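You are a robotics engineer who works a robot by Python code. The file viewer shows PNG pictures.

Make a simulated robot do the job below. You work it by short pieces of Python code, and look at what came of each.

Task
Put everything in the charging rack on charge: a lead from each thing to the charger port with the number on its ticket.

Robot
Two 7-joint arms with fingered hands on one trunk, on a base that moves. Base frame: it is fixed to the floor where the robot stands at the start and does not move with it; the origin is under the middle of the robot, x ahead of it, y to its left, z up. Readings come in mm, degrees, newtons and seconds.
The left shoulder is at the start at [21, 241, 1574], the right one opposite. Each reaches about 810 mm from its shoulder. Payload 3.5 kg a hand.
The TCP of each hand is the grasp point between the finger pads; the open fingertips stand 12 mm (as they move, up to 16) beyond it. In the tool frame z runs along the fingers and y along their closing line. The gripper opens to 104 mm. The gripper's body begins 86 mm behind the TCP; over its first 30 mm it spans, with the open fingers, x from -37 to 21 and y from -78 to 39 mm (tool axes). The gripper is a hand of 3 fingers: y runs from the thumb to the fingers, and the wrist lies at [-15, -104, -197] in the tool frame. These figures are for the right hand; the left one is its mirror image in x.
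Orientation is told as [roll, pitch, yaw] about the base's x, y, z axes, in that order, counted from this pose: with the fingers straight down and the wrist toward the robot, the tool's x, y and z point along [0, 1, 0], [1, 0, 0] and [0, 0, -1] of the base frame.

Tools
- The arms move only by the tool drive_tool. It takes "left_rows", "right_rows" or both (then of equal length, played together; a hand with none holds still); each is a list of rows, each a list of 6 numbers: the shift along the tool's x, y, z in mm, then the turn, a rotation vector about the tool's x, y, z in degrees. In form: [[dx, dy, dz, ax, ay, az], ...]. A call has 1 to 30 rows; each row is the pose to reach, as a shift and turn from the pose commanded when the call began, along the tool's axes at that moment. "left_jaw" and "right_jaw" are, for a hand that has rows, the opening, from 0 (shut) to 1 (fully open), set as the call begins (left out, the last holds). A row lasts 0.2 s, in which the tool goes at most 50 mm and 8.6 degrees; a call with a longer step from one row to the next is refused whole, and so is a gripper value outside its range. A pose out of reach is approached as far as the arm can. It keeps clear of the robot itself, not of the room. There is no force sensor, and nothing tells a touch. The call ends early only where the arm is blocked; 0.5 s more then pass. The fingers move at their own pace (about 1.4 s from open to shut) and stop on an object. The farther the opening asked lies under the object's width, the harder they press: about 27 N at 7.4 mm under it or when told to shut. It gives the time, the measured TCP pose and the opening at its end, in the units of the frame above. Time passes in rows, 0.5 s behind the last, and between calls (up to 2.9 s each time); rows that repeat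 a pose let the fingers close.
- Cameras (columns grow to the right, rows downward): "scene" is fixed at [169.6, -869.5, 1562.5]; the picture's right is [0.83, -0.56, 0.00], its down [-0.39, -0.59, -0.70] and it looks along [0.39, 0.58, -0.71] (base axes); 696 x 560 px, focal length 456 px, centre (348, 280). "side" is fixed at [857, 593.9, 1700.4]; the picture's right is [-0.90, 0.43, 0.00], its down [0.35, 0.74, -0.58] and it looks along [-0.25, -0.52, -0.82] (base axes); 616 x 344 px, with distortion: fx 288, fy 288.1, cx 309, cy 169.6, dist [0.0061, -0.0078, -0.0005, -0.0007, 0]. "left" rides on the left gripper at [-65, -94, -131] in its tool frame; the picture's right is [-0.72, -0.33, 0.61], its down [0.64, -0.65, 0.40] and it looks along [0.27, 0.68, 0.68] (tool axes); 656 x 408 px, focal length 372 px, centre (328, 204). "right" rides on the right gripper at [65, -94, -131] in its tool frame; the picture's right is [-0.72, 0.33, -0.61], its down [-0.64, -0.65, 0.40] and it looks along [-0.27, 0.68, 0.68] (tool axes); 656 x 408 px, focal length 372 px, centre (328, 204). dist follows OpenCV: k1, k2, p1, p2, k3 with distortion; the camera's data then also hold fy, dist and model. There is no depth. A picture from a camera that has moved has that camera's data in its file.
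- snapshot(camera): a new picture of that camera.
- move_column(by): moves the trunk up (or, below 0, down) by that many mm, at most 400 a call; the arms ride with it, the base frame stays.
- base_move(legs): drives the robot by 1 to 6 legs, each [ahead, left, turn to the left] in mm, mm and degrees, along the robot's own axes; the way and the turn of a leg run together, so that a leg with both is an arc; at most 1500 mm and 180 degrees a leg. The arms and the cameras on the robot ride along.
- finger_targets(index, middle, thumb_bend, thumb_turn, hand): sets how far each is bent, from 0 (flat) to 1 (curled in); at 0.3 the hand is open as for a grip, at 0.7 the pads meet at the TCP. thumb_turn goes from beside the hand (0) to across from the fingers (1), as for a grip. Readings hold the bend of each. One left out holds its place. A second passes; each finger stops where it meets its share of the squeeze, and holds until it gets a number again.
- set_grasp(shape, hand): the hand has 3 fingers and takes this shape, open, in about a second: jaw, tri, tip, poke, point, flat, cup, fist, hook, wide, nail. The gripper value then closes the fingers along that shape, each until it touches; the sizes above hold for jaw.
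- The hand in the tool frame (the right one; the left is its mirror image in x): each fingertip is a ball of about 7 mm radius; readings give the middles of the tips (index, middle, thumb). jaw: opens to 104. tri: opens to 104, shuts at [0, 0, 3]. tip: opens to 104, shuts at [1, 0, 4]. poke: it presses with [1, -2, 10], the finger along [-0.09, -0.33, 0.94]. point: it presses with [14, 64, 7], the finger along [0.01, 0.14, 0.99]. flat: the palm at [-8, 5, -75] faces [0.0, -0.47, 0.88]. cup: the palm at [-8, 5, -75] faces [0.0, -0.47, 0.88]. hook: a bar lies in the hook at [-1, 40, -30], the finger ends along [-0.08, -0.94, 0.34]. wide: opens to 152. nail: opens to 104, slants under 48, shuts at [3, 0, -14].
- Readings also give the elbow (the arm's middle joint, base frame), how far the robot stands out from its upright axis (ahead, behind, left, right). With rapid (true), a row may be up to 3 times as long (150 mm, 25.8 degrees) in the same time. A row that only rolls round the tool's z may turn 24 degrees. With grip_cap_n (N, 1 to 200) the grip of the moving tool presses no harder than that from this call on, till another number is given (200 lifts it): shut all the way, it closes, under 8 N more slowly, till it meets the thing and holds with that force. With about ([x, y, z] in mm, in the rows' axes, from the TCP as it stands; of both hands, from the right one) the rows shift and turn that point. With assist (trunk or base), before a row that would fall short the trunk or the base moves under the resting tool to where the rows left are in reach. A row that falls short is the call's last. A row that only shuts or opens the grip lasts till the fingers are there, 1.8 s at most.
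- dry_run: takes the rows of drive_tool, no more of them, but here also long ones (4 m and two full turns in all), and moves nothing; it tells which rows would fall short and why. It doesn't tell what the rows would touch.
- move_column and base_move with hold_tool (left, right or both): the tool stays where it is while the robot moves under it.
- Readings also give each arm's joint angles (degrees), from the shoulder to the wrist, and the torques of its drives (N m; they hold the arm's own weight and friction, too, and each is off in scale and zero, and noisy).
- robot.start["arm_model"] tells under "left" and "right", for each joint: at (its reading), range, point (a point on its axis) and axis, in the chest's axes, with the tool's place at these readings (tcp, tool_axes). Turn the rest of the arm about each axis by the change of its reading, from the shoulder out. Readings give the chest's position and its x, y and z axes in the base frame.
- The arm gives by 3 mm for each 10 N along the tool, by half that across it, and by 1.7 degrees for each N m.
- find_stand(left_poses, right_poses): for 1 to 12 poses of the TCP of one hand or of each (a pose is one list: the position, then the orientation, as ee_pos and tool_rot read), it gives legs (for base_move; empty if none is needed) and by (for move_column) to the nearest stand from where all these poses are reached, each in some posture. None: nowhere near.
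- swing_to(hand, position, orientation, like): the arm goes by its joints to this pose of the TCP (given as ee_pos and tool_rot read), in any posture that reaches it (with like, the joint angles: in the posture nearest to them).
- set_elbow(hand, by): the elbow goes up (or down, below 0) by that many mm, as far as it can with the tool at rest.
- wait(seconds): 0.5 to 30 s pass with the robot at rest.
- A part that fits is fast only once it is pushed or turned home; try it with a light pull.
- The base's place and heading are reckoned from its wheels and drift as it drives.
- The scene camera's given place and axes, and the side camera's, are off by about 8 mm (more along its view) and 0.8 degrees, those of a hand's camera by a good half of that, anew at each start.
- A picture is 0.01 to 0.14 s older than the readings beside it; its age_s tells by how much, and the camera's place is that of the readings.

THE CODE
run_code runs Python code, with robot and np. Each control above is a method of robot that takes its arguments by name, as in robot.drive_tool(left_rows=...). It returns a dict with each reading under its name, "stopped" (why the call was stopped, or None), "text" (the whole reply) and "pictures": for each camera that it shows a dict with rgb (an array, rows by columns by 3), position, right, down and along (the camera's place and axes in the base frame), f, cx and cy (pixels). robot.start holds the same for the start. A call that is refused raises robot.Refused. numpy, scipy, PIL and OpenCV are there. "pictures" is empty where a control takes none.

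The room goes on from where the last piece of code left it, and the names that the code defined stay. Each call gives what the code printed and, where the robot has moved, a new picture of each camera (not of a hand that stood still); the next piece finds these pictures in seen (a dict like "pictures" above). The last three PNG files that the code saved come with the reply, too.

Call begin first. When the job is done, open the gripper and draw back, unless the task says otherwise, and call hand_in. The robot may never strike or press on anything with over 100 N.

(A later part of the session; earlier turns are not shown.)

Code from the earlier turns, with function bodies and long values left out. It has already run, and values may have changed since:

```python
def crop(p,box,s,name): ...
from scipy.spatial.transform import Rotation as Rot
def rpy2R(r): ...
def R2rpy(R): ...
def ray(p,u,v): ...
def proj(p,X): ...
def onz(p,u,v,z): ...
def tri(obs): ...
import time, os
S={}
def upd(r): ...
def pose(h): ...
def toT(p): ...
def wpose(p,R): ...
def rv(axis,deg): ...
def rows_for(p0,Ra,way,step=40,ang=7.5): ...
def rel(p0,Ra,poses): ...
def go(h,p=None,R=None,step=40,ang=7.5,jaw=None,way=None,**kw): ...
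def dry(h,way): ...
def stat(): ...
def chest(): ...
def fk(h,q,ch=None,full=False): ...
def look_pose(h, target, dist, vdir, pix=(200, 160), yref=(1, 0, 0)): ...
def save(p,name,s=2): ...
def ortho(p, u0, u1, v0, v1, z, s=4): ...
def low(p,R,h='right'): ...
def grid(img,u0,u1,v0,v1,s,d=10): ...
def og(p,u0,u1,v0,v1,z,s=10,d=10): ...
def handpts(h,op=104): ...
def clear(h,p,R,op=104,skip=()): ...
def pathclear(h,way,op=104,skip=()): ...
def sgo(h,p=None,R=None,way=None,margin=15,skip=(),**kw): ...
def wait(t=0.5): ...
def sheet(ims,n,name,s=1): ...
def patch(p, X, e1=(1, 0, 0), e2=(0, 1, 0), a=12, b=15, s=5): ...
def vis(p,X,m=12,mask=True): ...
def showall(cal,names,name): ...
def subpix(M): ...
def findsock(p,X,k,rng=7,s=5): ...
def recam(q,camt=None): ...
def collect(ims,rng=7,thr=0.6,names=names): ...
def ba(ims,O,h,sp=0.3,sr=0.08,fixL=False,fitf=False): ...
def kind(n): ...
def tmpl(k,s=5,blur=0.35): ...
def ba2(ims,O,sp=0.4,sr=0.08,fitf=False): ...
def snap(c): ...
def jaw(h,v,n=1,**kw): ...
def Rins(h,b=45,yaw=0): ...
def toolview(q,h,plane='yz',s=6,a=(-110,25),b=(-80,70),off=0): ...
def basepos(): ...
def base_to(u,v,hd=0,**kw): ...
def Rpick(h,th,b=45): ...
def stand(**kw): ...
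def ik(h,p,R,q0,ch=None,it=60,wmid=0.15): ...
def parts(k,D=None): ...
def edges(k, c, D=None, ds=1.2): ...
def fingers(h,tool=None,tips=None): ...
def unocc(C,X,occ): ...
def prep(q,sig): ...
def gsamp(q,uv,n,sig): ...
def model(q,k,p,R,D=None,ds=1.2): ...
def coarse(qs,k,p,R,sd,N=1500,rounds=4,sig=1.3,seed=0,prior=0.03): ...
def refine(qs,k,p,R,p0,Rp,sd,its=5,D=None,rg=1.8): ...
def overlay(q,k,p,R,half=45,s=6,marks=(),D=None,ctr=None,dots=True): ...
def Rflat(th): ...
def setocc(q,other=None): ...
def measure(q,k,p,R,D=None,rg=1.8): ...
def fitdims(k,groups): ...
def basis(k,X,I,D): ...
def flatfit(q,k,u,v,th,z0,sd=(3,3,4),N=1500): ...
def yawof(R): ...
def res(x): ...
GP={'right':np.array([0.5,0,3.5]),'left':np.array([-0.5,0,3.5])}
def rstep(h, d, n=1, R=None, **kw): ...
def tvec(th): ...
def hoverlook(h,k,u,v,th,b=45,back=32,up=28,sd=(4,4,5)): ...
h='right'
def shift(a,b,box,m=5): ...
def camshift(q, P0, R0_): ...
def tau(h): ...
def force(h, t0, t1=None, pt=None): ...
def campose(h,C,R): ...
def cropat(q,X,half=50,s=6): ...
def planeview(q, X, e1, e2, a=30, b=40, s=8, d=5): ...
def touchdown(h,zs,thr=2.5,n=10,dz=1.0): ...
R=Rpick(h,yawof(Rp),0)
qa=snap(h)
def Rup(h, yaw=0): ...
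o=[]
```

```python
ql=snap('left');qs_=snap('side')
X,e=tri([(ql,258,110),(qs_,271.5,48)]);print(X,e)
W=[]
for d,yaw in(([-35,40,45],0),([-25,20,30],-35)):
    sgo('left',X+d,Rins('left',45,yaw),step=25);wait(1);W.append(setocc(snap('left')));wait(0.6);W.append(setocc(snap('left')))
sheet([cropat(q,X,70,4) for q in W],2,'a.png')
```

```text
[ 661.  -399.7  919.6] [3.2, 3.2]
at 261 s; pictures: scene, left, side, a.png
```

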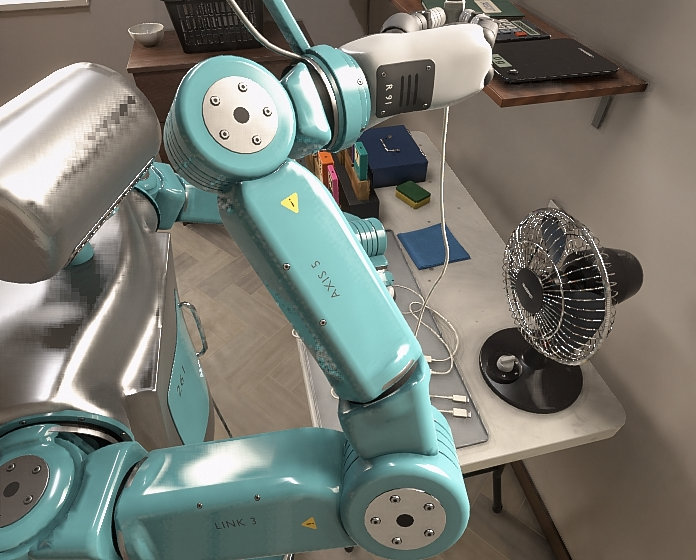

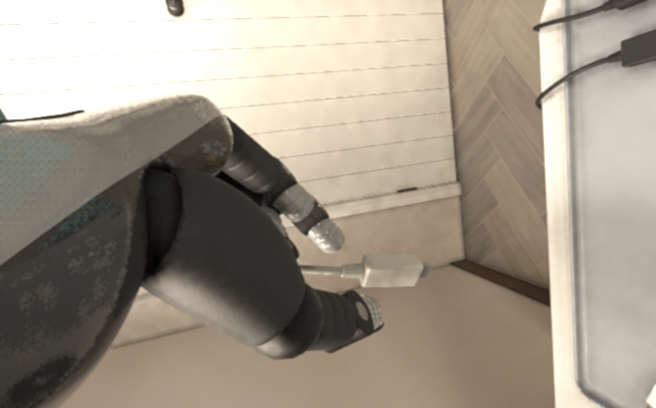

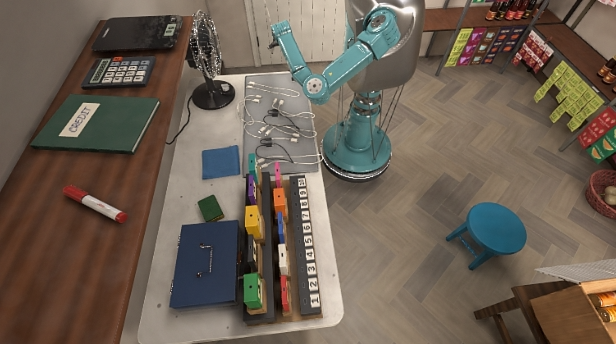

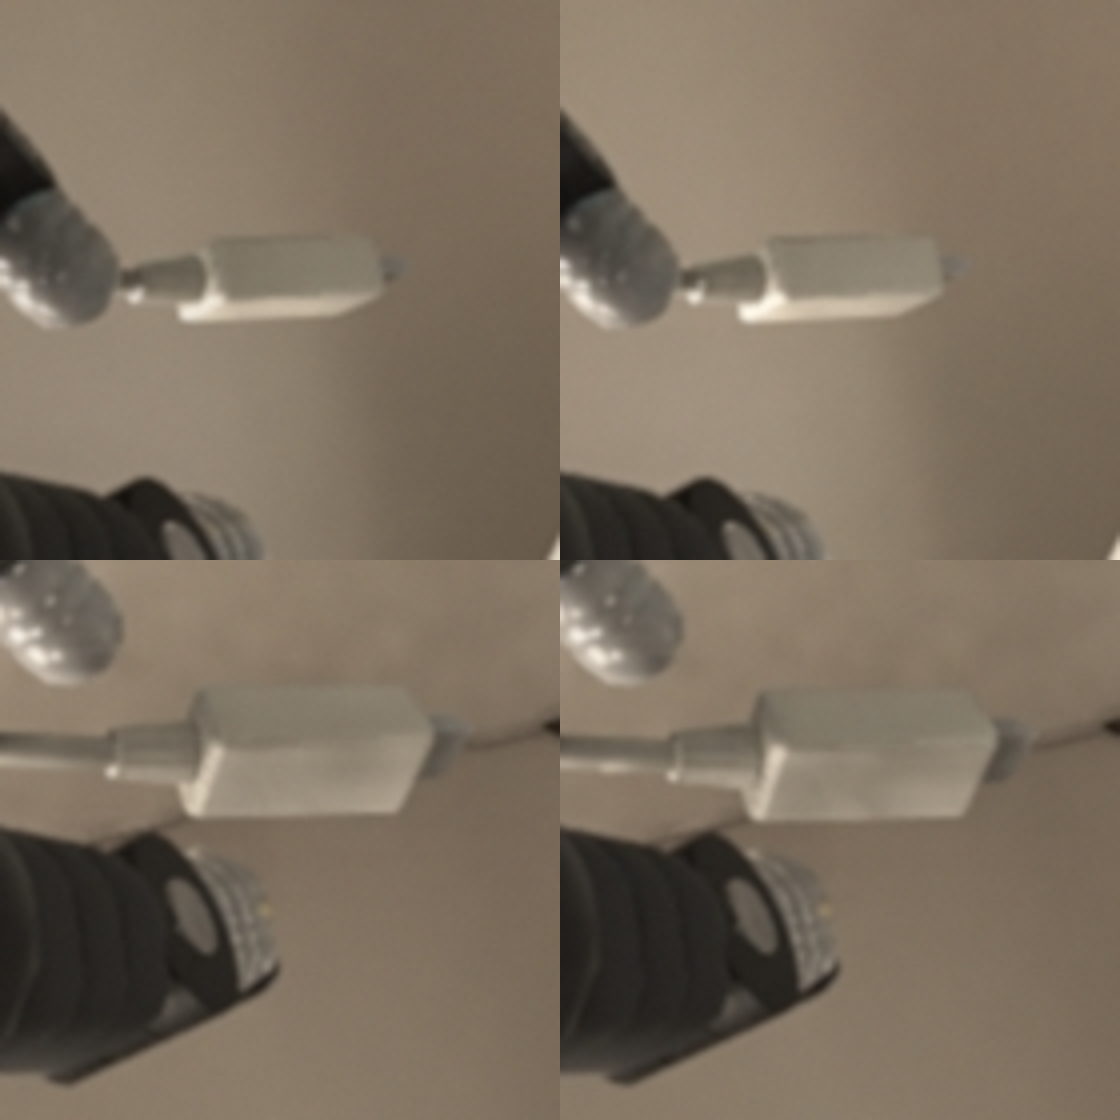

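```python
def Rdown(psi):
    # plug hanging tip down, width axis at heading psi
    x=np.array([0,0,-1.]);y=tvec(psi);return np.stack([x,y,np.cross(x,y)],1)
def hangfit(qs,k,X,sd=4,psis=range(0,180,22),tilt=4):
    best=[]
    for psi in ([0] if k=='R' else psis):
        p,R,s_=coarse(qs,k,np.array(X,float),Rdown(psi),[sd,sd,sd,0 if k=='R' else 9,tilt,tilt],N=2500,rounds=5,prior=0.015);best.append((s_,psi,p,R))
    best.sort(key=lambda b:-b[0]);s_,psi,p,R=best[0]
    p,R,inf=refine(qs,k,p,R,p,R,[3,3,3,10,4,4],its=4)
    print('hang',p,'axis',np.round(R[:,0],2).tolist(),'psi',round(np.degrees(np.arctan2(R[1,1],R[0,1]))%180,1),[(b[1],round(b[0],2)) for b in best[:3]],inf['rms'],inf['sd'])
    return p,R
X=tri([(W[1],*(proj(W[1],X).astype(int)-70+np.array([850-560,277])/4)),(W[3],*(proj(W[3],X).astype(int)-70+np.array([872-560,752-560])/4))]);print(X);X=X[0]
t=time.time();pp,RR=hangfit([W[1],W[3]],'C',X,sd=1.5);print(time.time()-t)
sheet([overlay(q,'C',pp,RR,55,6) for q in(W[1],W[3])],2,'a.png')
```

```text
(array([ 645.8, -388. ,  922.9]), [3.5, 3.5])
hang [ 645.4 -387.4  923. ] axis [0.22, -0.0, -0.98] psi 152.7 [(154, np.float64(1.86)), (110, np.float64(1.85)), (44, np.float64(1.77))] 0.28 [0.2 0.2 0.1 1.2 0.5 0.8]
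5.767969846725464
at 261 s; pictures: a.png
```

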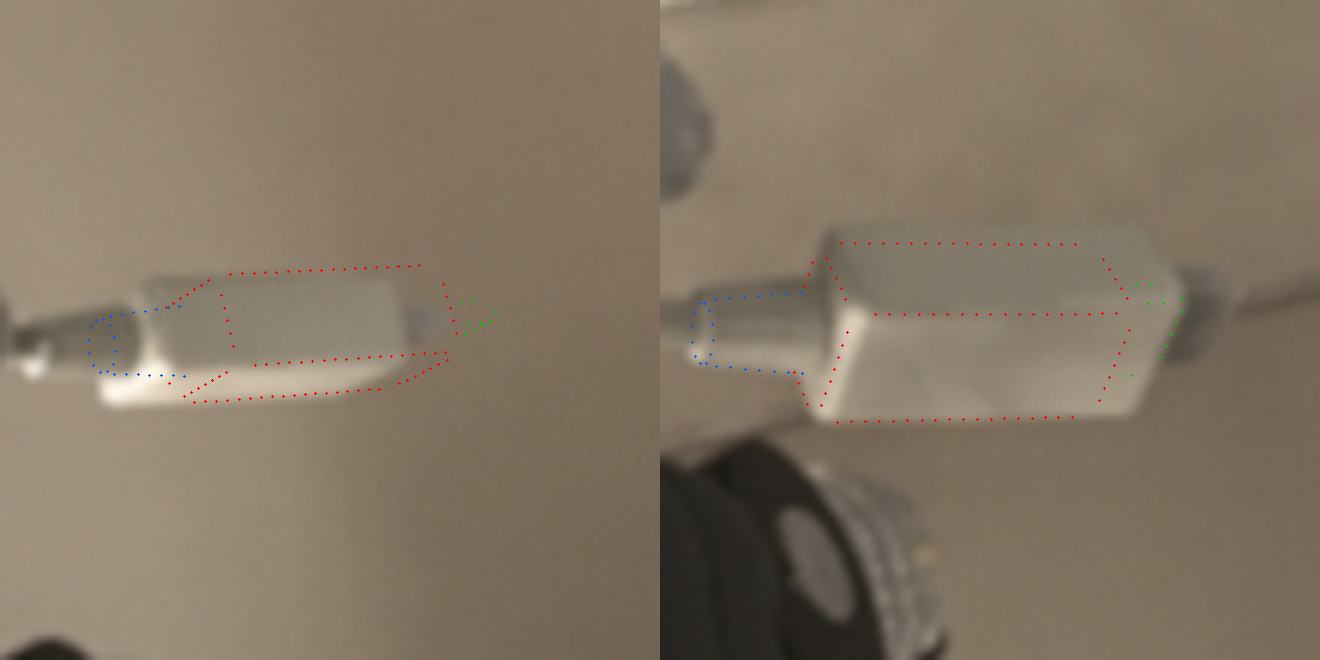

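```python
pl,Rl=pose('left');go('left',pl-50*tvec(-35),step=15);wait(2)
W=[setocc(snap('left'))]
X=np.array([650,-392,922.])
for yaw,d in((0,50),(25,50)):
    sgo('left',X-d*tvec(yaw)+[0,0,20],Rins('left',45,yaw),step=20);wait(1.5);W.append(setocc(snap('left')));print(pose('right')[0])
sheet([cropat(q,X,60,5) for q in W],3,'a.png')
```

```text
[ 628.8 -367.5 1450.6]
[ 628.8 -367.5 1450.7]
at 270 s; pictures: scene, left, side, a.png
```

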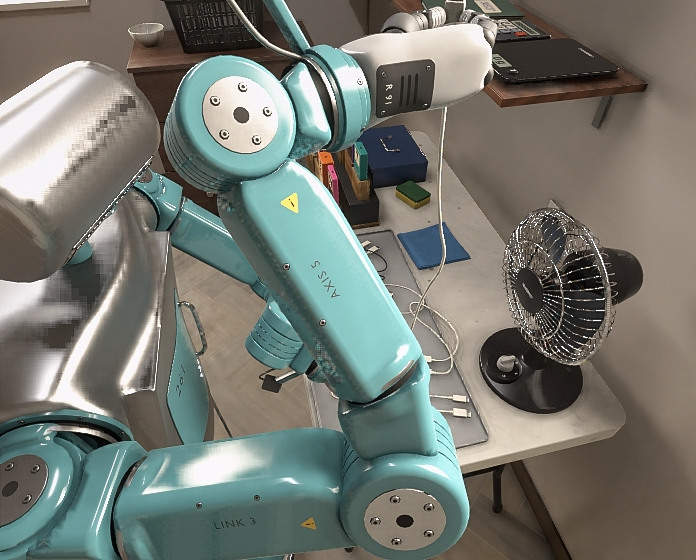

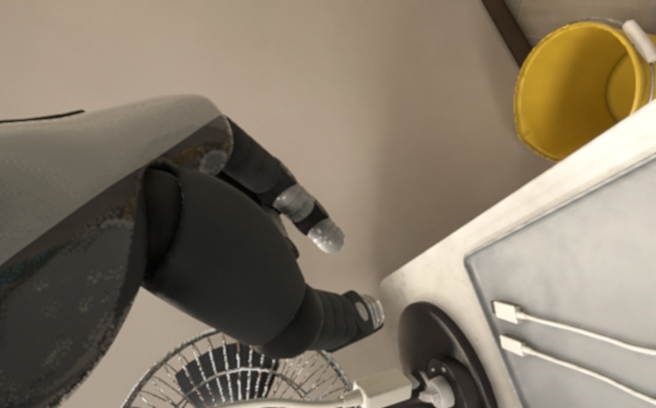

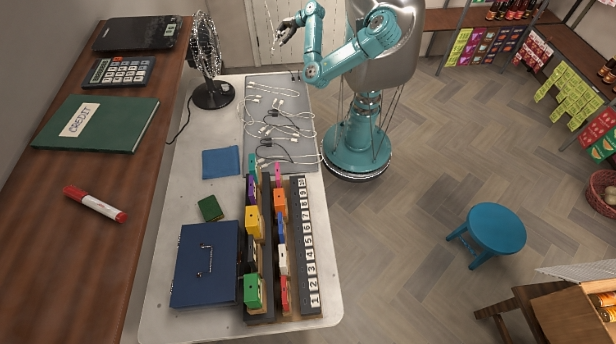

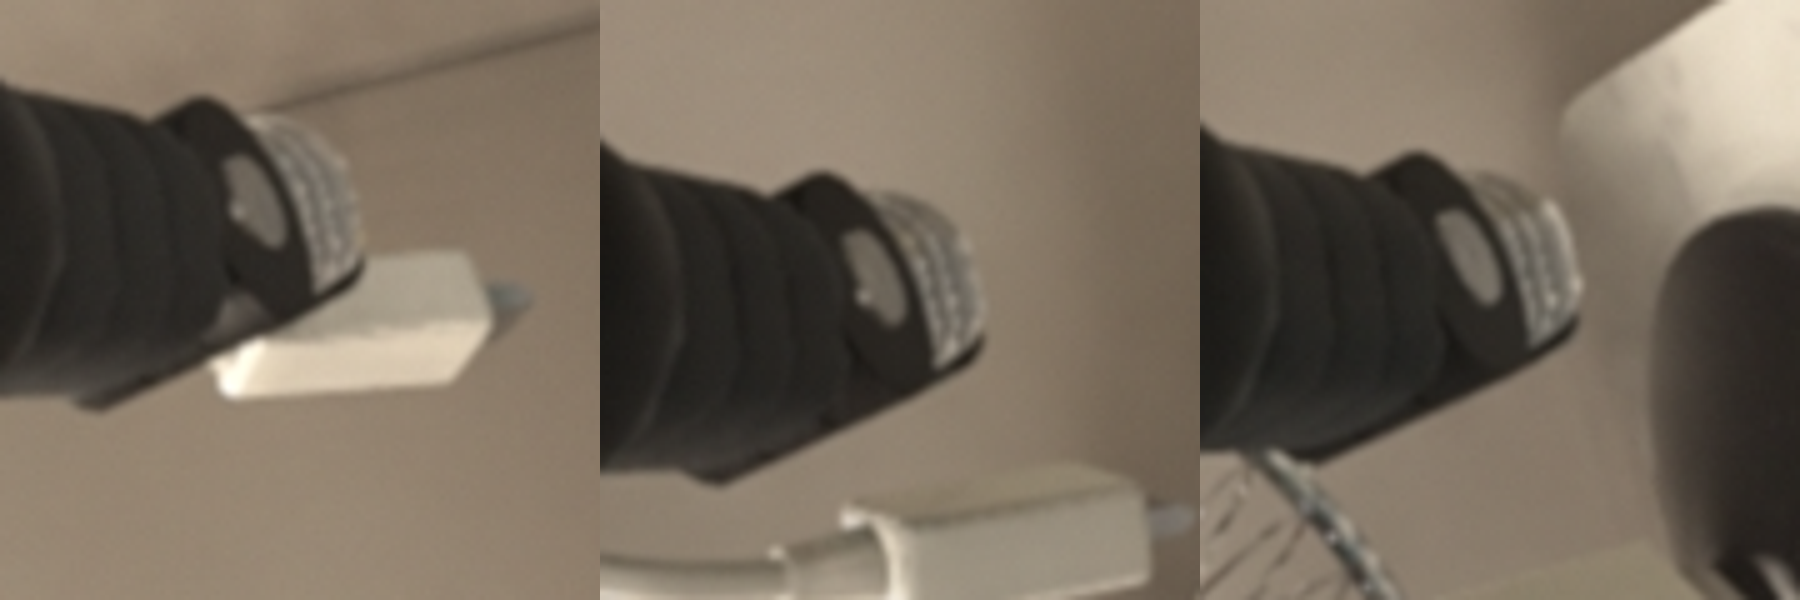

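```python
def px(q,X,half,s,x,y): return (q,*(proj(q,X).astype(int)-half+np.array([x,y])/s))
ob=[px(W[0],X,60,5,355,320),px(W[1],X,60,5,410,540),(W[2],383,390)]
print(tri(ob),tri(ob[:2]),tri(ob[1:]))
for q in W: print(q['position'],q['tool'][0])
print(proj(snap('side'),[[661,-400,920],[635,-360,925]]))
qs_=snap('side');crop(qs_,(230,0,340,90),8,'a.png')
```

```text
(array([ 634.7, -359.1,  929.1]), [0.3, 0.9, 0.7]) (array([ 634.1, -358.5,  929.1]), [0.6, 0.6]) (array([ 636.1, -359.1,  928.6]), [0.8, 0.8])
[ 539.8 -198.9  995.6] [ 594.4 -351.4  948.3]
[ 467.7 -298.4  991.2] [ 600.2 -391.   942.8]
[ 446.6 -385.3  990.8] [ 605.6 -414.   942.3]
[[271.2  48.8]
 [276.9  52.4]]
at 270 s; pictures: a.png
```

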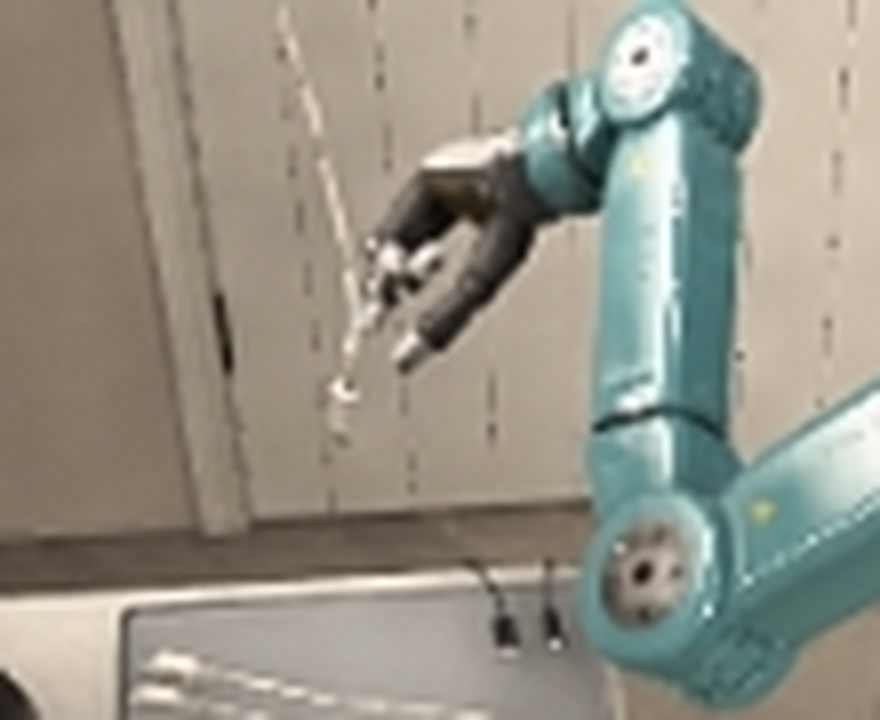

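```python
def viewpose(h,X,yaw,b=45,r=90,dz=30,fw=0):
    s=1 if h=='right' else -1
    return np.array(X)-rv([0,0,1],yaw)@np.array([fw,s*r,-dz]),Rins(h,b,yaw)
X=np.array([634.7,-359.1,929.1])
# leave sideways, behind the cord
sgo('left',way=[([560,-400,950],Rins('left',45,15)),([560,-300,955],Rins('left',45,20)),viewpose('left',X,20)],step=25);wait(1.5);W=[setocc(snap('left'))]
sgo('left',way=[viewpose('left',X,-10),viewpose('left',X,-40)],step=20);wait(1.5);W.append(setocc(snap('left')))
pp,RR=hangfit(W,'C',X,sd=2,tilt=9)
sheet([overlay(q,'C',pp,RR,50,6) for q in W],2,'a.png');stat()
```

```text
hang [ 636.3 -359.3  928.8] axis [0.2, 0.02, -0.98] psi 137.8 [(132, np.float64(2.87)), (154, np.float64(2.8)), (110, np.float64(2.74))] 0.33 [0.1 0.1 0.1 1.  0.4 0.6]
base [ 154.2 -325.2] -0.6 chest [ 213.8 -324.6 1156.1] t 277.3
left [ 693.7 -290.3  958.4] rpy [  45.4   -0.2 -130.3] open 25.5 q [66.7, 32.5, -50.9, 95.7, 97.0, -65.2, -98.5] elb [ 470.4   57.7 1023.1]
right [ 628.8 -367.5 1450.6] rpy [ 90.3   0.1 -30. ] open 10.9 q [104.8, 12.6, -26.0, 115.5, 34.9, -100.2, 127.9] elb [ 525.5 -623.3 1204.5]
at 277 s; pictures: scene, left, side, a.png
```

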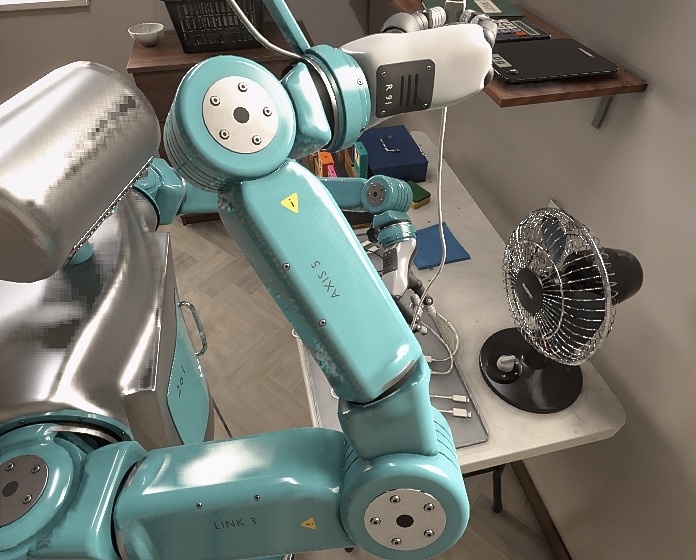

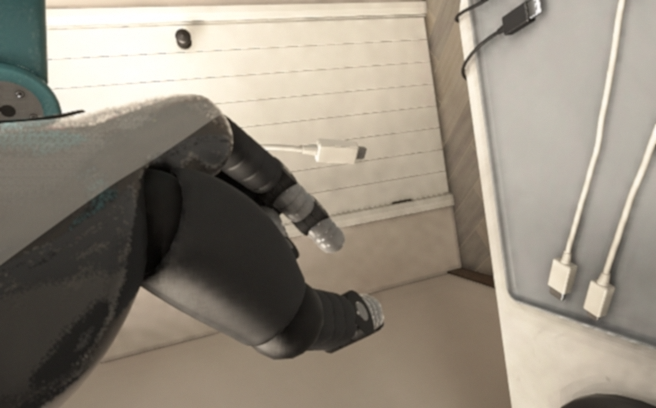

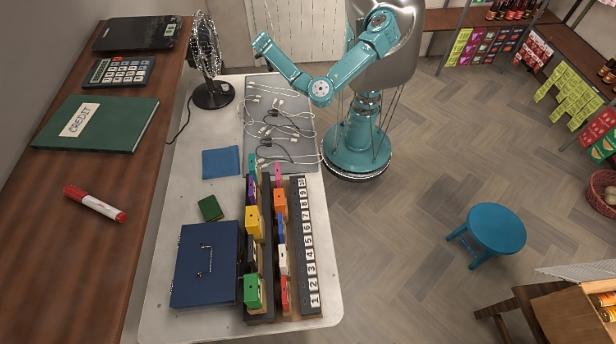

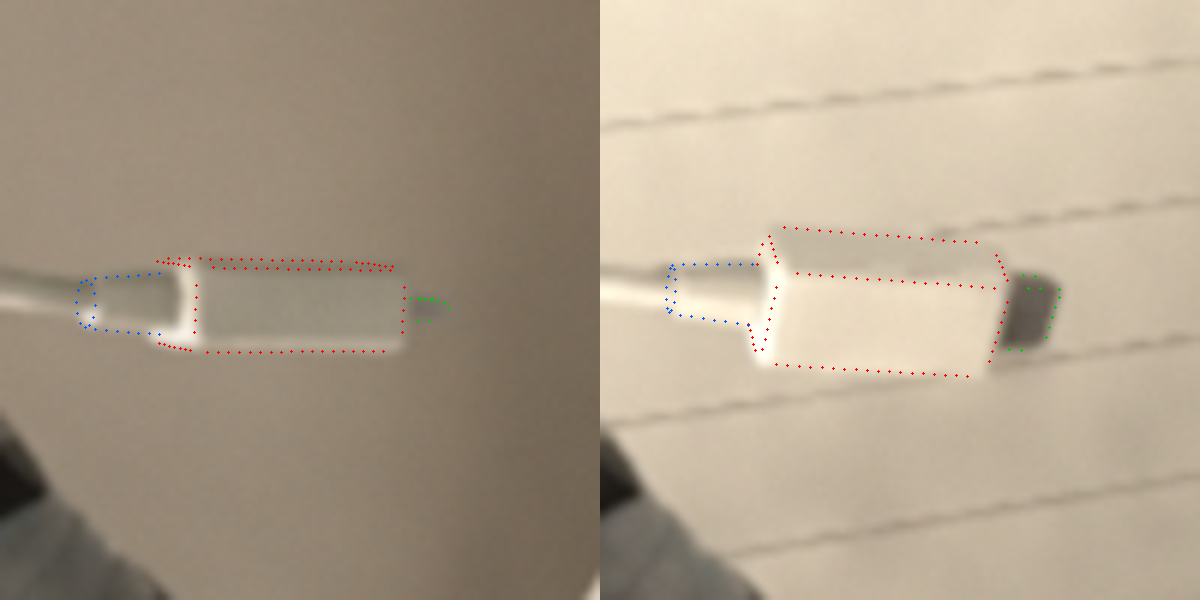

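```python
def graspR(h,Rp,b=45,head=0):
    # tool orientation for a plug with frame Rp; the hand comes from the side opposite to heading 'head'
    n=Rp[:,2]*np.sign(Rp[:,2]@tvec(head));b=np.radians(b)
    z=np.sin(b)*Rp[:,0]+np.cos(b)*n;c=np.cos(b)*Rp[:,0]-np.sin(b)*n
    x=c if h=='right' else -c
    return np.stack([x,np.cross(z,x),z],1),n
go('right',R=Rup('right',-55),ang=2.5);wait(3)
W=[setocc(snap('left'))]
sgo('left',way=[viewpose('left',X,-10),viewpose('left',X,20)],step=20);wait(1.5);W.append(setocc(snap('left')))
pp,RR=hangfit(W,'C',X,sd=4,tilt=9,psis=(100,115,130))
sheet([overlay(q,'C',pp,RR,50,6) for q in W],2,'a.png')
Rg,n=graspR('left',RR);Pg=pp-Rg@GP['left'];print(R2rpy(Rg),n,dry('left',[(Pg-60*n,Rg),(Pg,Rg)]))
```

```text
hang [ 640.2 -360.4  929.7] axis [0.2, -0.04, -0.98] psi 118.1 [(115, np.float64(2.69)), (100, np.float64(2.64)), (130, np.float64(2.64))] 0.28 [0.1 0.1 0.1 1.3 0.4 0.7]
[ 53.9  -7.4 -61.9] [0.9 0.5 0.2] every row is in reach
left fingertips at the last pose, as now bent (base frame): [[478.0, -583.0, 932.0], [438.0, -558.0, 966.0], [471.0, -541.0, 927.0]]
at 287 s; pictures: scene, right, left, side, a.png
```

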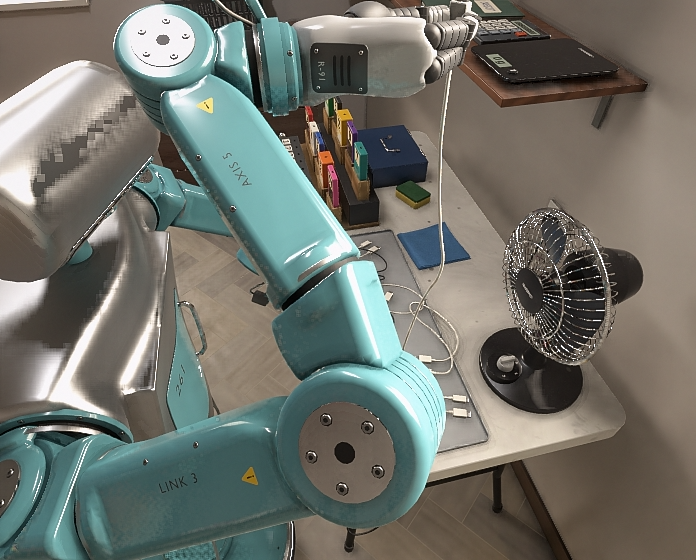

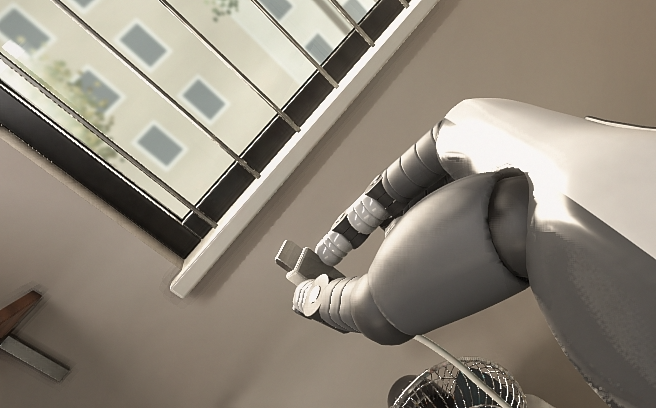

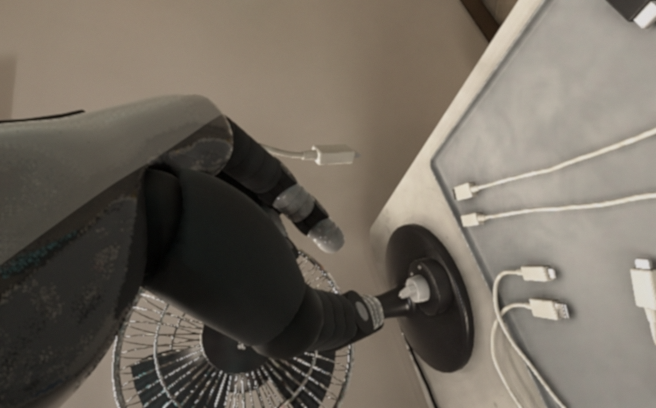

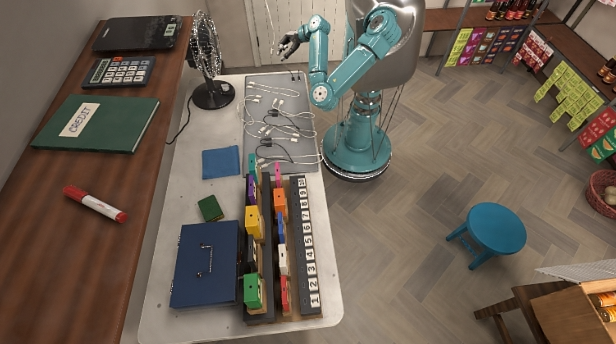

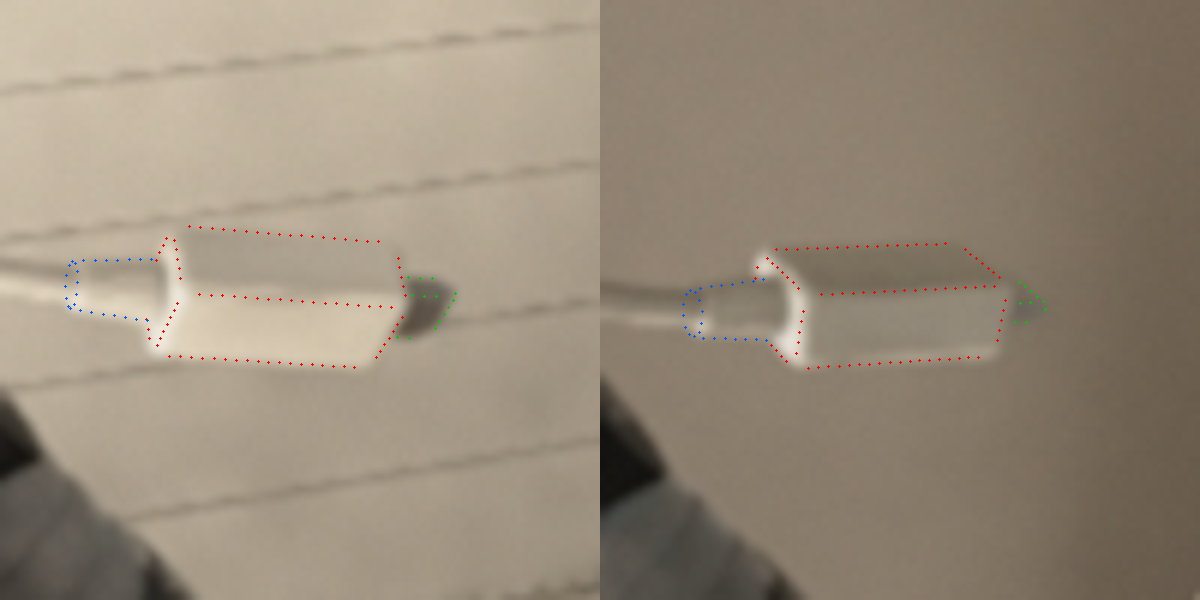

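```python
def intool(h,p,R,tool=None):
    pt,Rt=tool or pose(h);return Rt.T@(p-pt),Rt.T@R
def goto_fine(h,P,R,tol=0.8,it=3):
    for i in range(it):
        pc,Rc=pose(h);d=P-pc
        if np.linalg.norm(d)<tol and Rot.from_matrix(Rc.T@R).magnitude()<0.006: break
        rstep(h,d,1,R)
h='left';jaw(h,0.27,grip_cap_n=200)
sgo(h,way=[(Pg-60*n+[0,40,10],Rg),(Pg-55*n,Rg)],step=20);go(h,Pg-20*n,Rg,step=10);goto_fine(h,Pg-20*n,Rg,it=1);rstep(h,Pg-pose(h)[0],3,Rg);wait(1)
q=setocc(snap(h));p2,R2,s_=coarse([q],'C',pp,RR,[1,1,1,3,2,2]);p2,R2,inf=refine([q],'C',p2,R2,pp,RR,[1,1,1,3,2,2])
print(RR.T@(p2-pp),inf,RR.T@(p2-pose(h)[0]-pose(h)[1]@GP[h]),S['left_fingertips'])
sheet([overlay(q,'C',pp,RR,55,6),overlay(q,'C',p2,R2,55,6)],2,'a.png')
```

```text
[-1.  -0.5 -3.1] {'rms': 0.31, 'n': 87, 'x': array([-1. , -0.5, -3. ,  1.5, -2.2, -2.1]), 'sd': array([0.3, 0.6, 0.8, 2. , 1.1, 0.9])} [ 0.2 -1.2 -2. ] [[0.6, 20.9, 4.0], [9.0, -3.2, -47.0], [-0.9, -22.0, 2.6]]
at 297 s; pictures: scene, left, side, a.png
```

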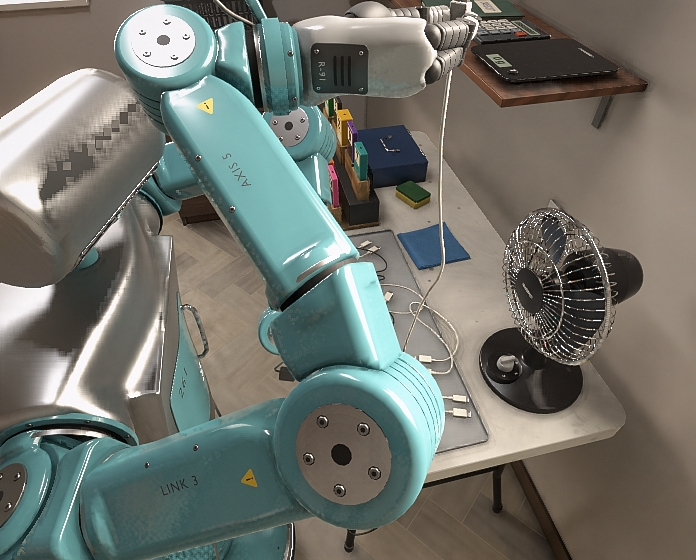

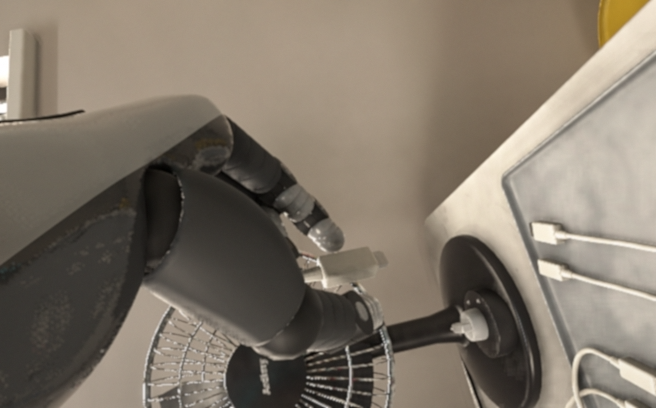

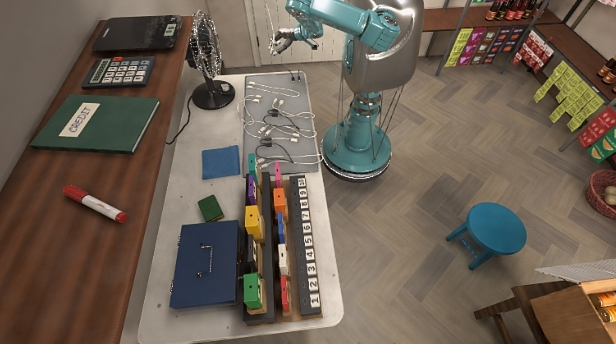

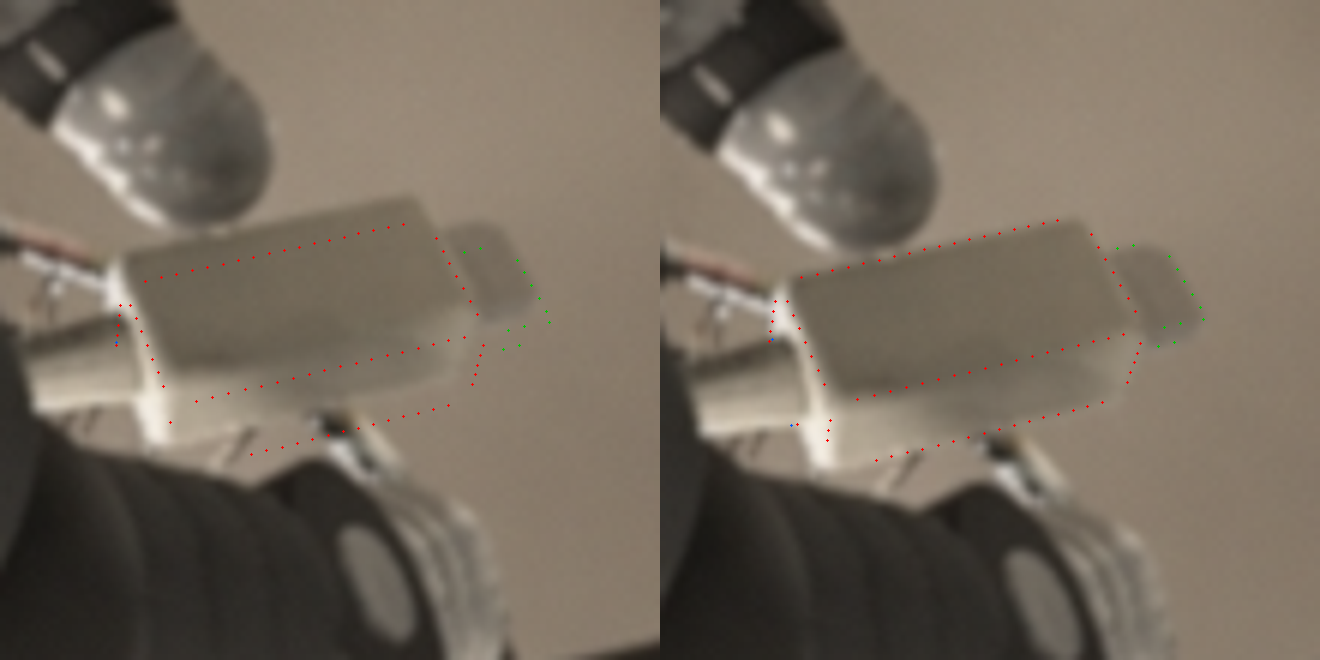

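```python
print(pose('right')[0],chest()[0])
def nomgrasp(h,b=45):
    # plug frame in the tool frame for the planned grasp (plug z = away from the hand)
    b=np.radians(b);s=1 if h=='right' else -1
    x=np.array([s*np.cos(b),0,np.sin(b)]);z=np.array([-s*np.sin(b),0,np.cos(b)])
    return np.stack([x,np.cross(z,x),z],1)
def tipsavg(h): 
    t=np.array(S[h+'_fingertips']);return (t[0]+t[2])/2
def fitheld(h,k,qs=None,b=45,sd=(2,0.6,2,8,8,4),init=None,mid=None):
    qs=qs or [setocc(snap(h))];pt,Rt=qs[0]['tool']
    m=GP[h].copy();m[1]=tipsavg(h)[1] if mid is None else mid
    p0,Rp=(pt+Rt@m,Rt@nomgrasp(h,b)) if init is None else (pt+Rt@init[0],Rt@init[1])
    sd=np.array(sd,float)
    if k=='R': sd[3]=0
    p,R,s_=coarse(qs,k,p0,Rp,sd,N=3000,rounds=5);p,R,inf=refine(qs,k,p,R,p0,Rp,sd)
    pl,Rl=Rt.T@(p-pt),Rt.T@R;N=nomgrasp(h,b)
    print('held',h,'offs(a,w,n)',N.T@(pl-GP[h]),'rot',np.degrees(Rot.from_matrix(N.T@Rl).as_rotvec()),round(s_,2),inf['rms'],inf['n'],inf['sd'])
    return pl,Rl,[overlay(q,k,p,R,45,6) for q in qs]
rstep(h,RR@[0,-1.2,-2.0]);jaw(h,0,n=3,grip_cap_n=5);wait(1);print(S['left_opening'],S['left_fingertips'])
pl,Rl,o=fitheld(h,'C');sheet(o,1,'a.png')
```

```text
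[ 629.5 -367.9 1451.3] [ 216.2 -323.8 1151.1]
7.6 [[-1.1, 9.8, 4.0], [8.9, -2.0, -56.8], [0.1, -12.4, 2.9]]
held left offs(a,w,n) [ 0.3  2.  -0.6] rot [-2.7 -2.9  1. ] 2.94 0.27 54 [0.4 0.6 0.8 2.7 1.4 1.2]
at 301 s; pictures: scene, left, side, a.png
```

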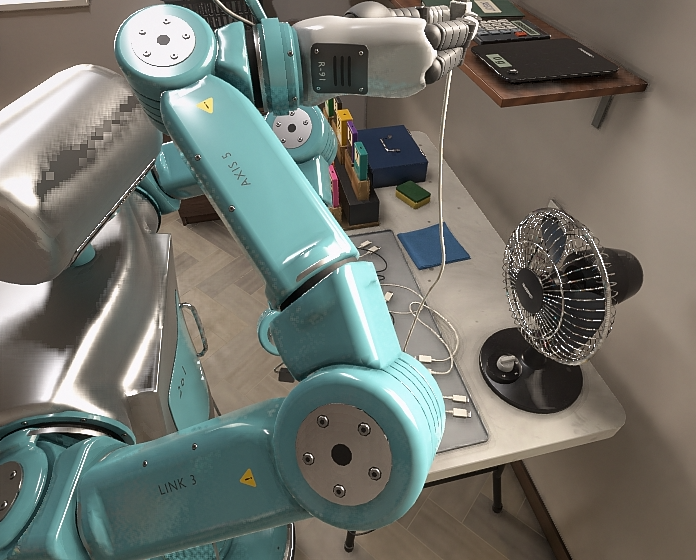

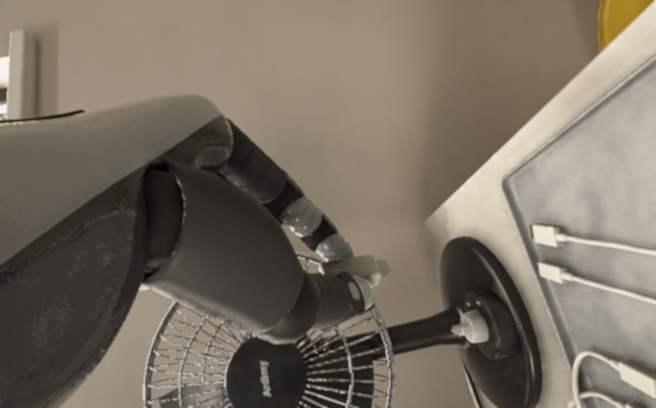

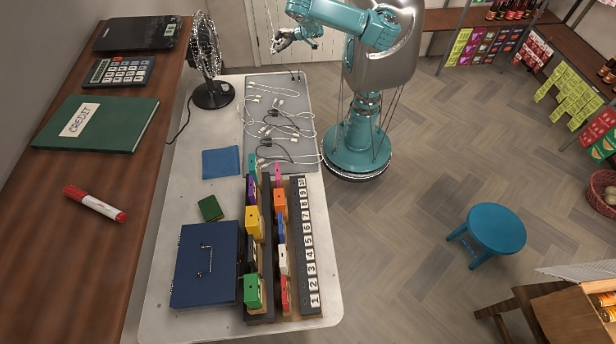

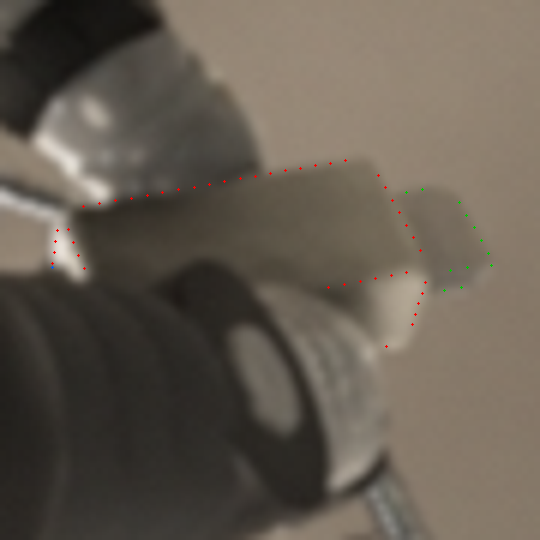

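```python
o=[]
for cap in(15,200):
    jaw('left',0,n=4,grip_cap_n=cap);wait(1);print(S['left_opening'],S['left_fingertips'])
    pl,Rl,oo=fitheld('left','C');o+=oo
sheet(o,2,'a.png')
way=[([650,-450,1300],Rup('right',-55)),([650,-500,1180],Rpick('right',40,0)),([640,-520,1100],Rpick('right',110,0)),([620,-520,1080],Rpick('right',175,0))]
print(dry('right',way))
```

```text
5.9 [[-1.1, 9.8, 4.0], [7.5, -2.5, -57.8], [0.6, -12.5, 3.1]]
held left offs(a,w,n) [ 0.1  2.1 -0.9] rot [-2.7 -3.2  0.6] 3.04 0.34 54 [0.4 0.7 0.9 2.6 1.4 1.2]
4.6 [[-1.1, 9.8, 4.0], [7.5, -2.5, -57.8], [-0.2, -10.3, 3.5]]
held left offs(a,w,n) [2.  0.1 2. ] rot [-1.2 -4.9 -1.2] 3.05 0.46 44 [0.3 0.5 0.7 2.6 1.4 1.2]
every row is in reach
right fingertips at the last pose, as now bent (base frame): [[403.0, -693.0, 1076.0], [405.0, -709.0, 1139.0], [392.0, -717.0, 1077.0]]
at 305 s; pictures: scene, side, a.png
```

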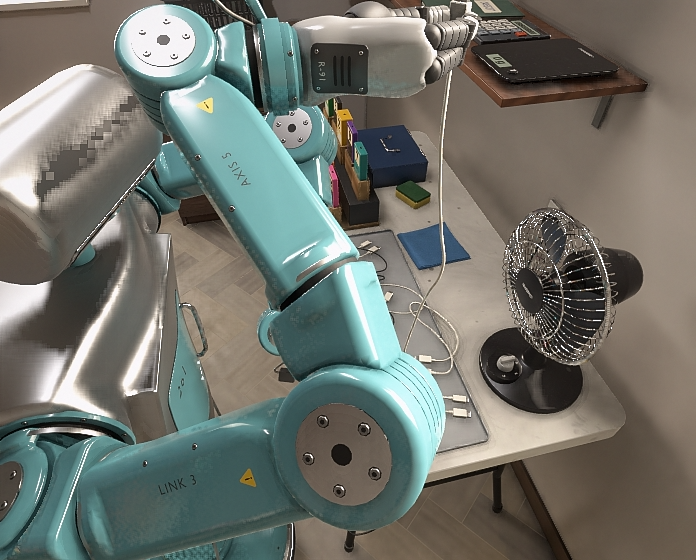

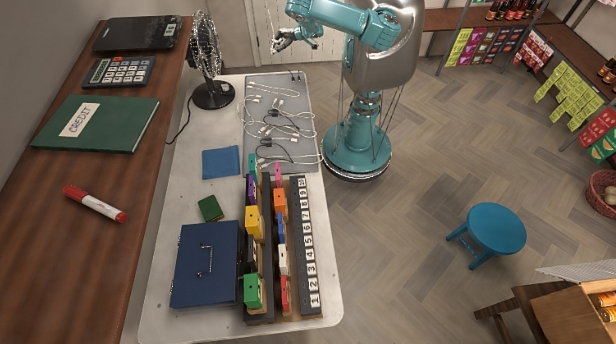

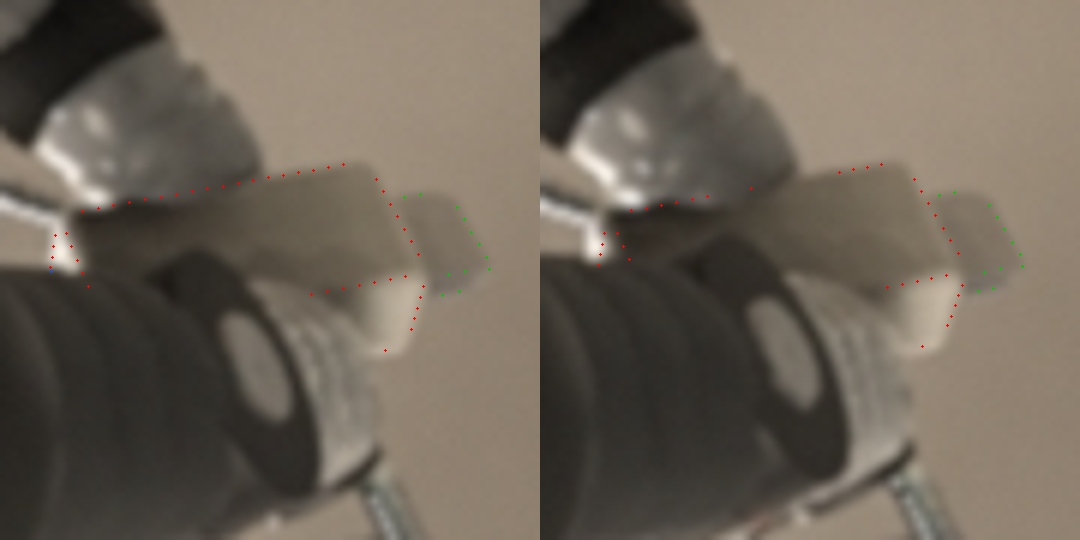

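```python
go('right',way=way,step=25,ang=6)
print(dry('left',[([640,-330,1050],Rins('left',45,0)),([600,-300,1330],Rins('left',45,0))]))
go('left',way=[([640,-330,1050],Rins('left',45,0)),([620,-330,1200],Rins('left',45,0))],step=25);stat()
```

```text
every row is in reach
left fingertips at the last pose, as now bent (base frame): [[457.0, -502.0, 1327.0], [426.0, -477.0, 1377.0], [465.0, -481.0, 1328.0]]
go err left 3.3 0.1
base [ 154.2 -325.2] -0.6 chest [ 215.5 -324.8 1155. ] t 318.1
left [ 623.3 -329.9 1200. ] rpy [ 45.1   0.  -90. ] open 3.1 q [154.5, 29.3, -109.1, 116.5, 95.1, -36.9, -6.5] elb [ 408.1   39.9 1371.9]
right [ 619.  -521.1 1082.3] rpy [ 0.2 -0.3 85. ] open 11.3 q [117.1, 55.7, -88.9, 99.8, 126.2, -74.4, -40.2] elb [ 416.4 -797.8 1209.6]
at 318 s; pictures: scene, right, left, side
```

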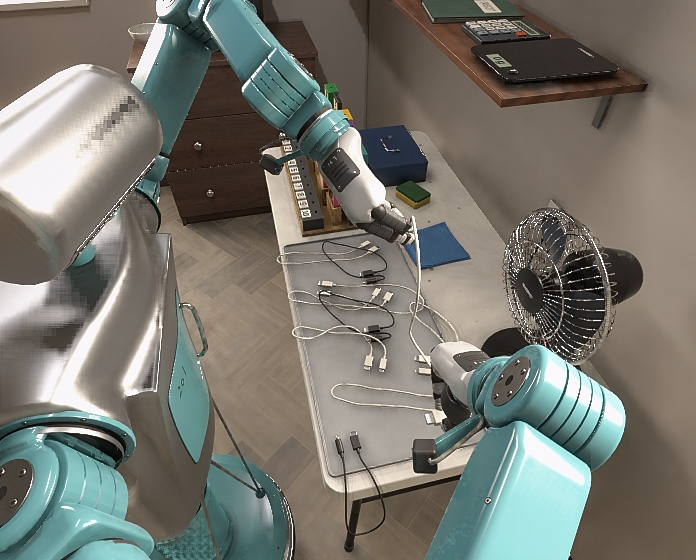

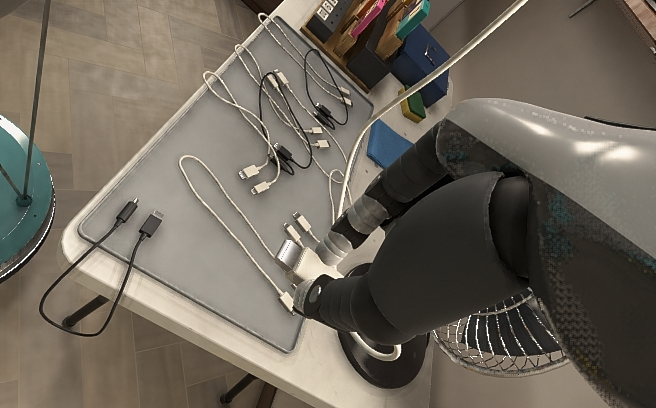

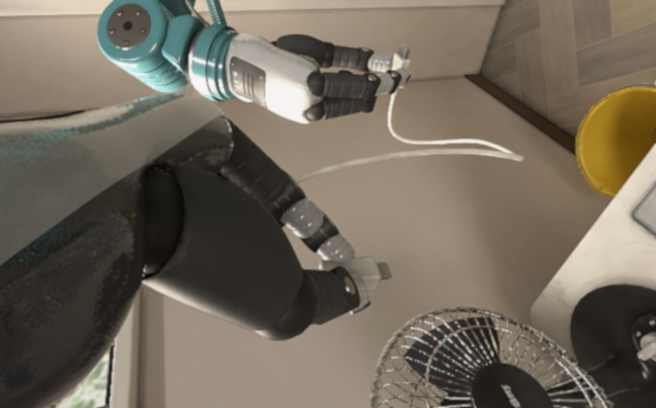

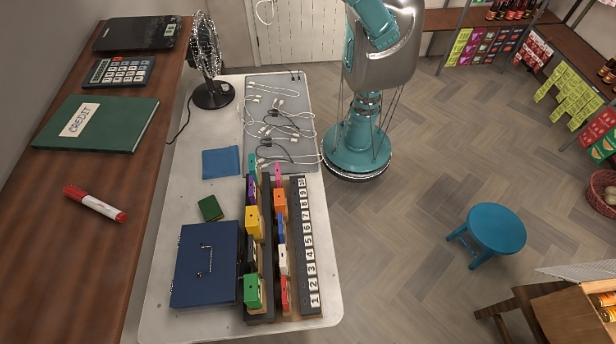

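```python
upd(robot.move_column(by=170));stat()
way=[([640,-470,1150],Rins('right',70)),([640,-400,960],Rins('right',15))]
print(dry('right',way));sgo('right',way=way,step=25);stat()
```

```text
base [ 154.2 -325.2] -0.6 chest [ 173.3 -323.3 1323.3] t 320.8
left [ 622.1 -330.7 1371. ] rpy [ 45.1  -0.1 -90. ] open 2.4 q [111.7, 28.3, -72.2, 108.7, 78.9, -65.7, -16.1] elb [ 454.9   33.3 1419.4]
right [ 620.  -521.8 1251.6] rpy [ 0.1 -0.4 85.1] open 11.3 q [81.7, 41.8, -46.9, 87.9, 104.5, -96.3, -36.8] elb [ 425.3 -753.9 1294.1]
every row is in reach
right fingertips at the last pose, as now bent (base frame): [[465.0, -590.0, 957.0], [406.0, -583.0, 982.0], [455.0, -614.0, 958.0]]
go err right 3.3 0.4
base [ 154.2 -325.2] -0.6 chest [ 172.9 -324.6 1324. ] t 324.3
left [ 622.  -330.5 1370.2] rpy [ 45.2   0.  -90. ] open 2.5 q [111.8, 28.3, -72.3, 108.8, 78.9, -65.7, -16.0] elb [ 455.6   34.9 1419.1]
right [ 638.4 -402.5  958.5] rpy [-74.8   0.2  90.3] open 0.2 q [12.0, 30.3, -46.0, 104.8, -9.4, -13.5, -43.2] elb [ 251.6 -700.6 1058.1]
at 324 s; pictures: scene, right, left, side
```

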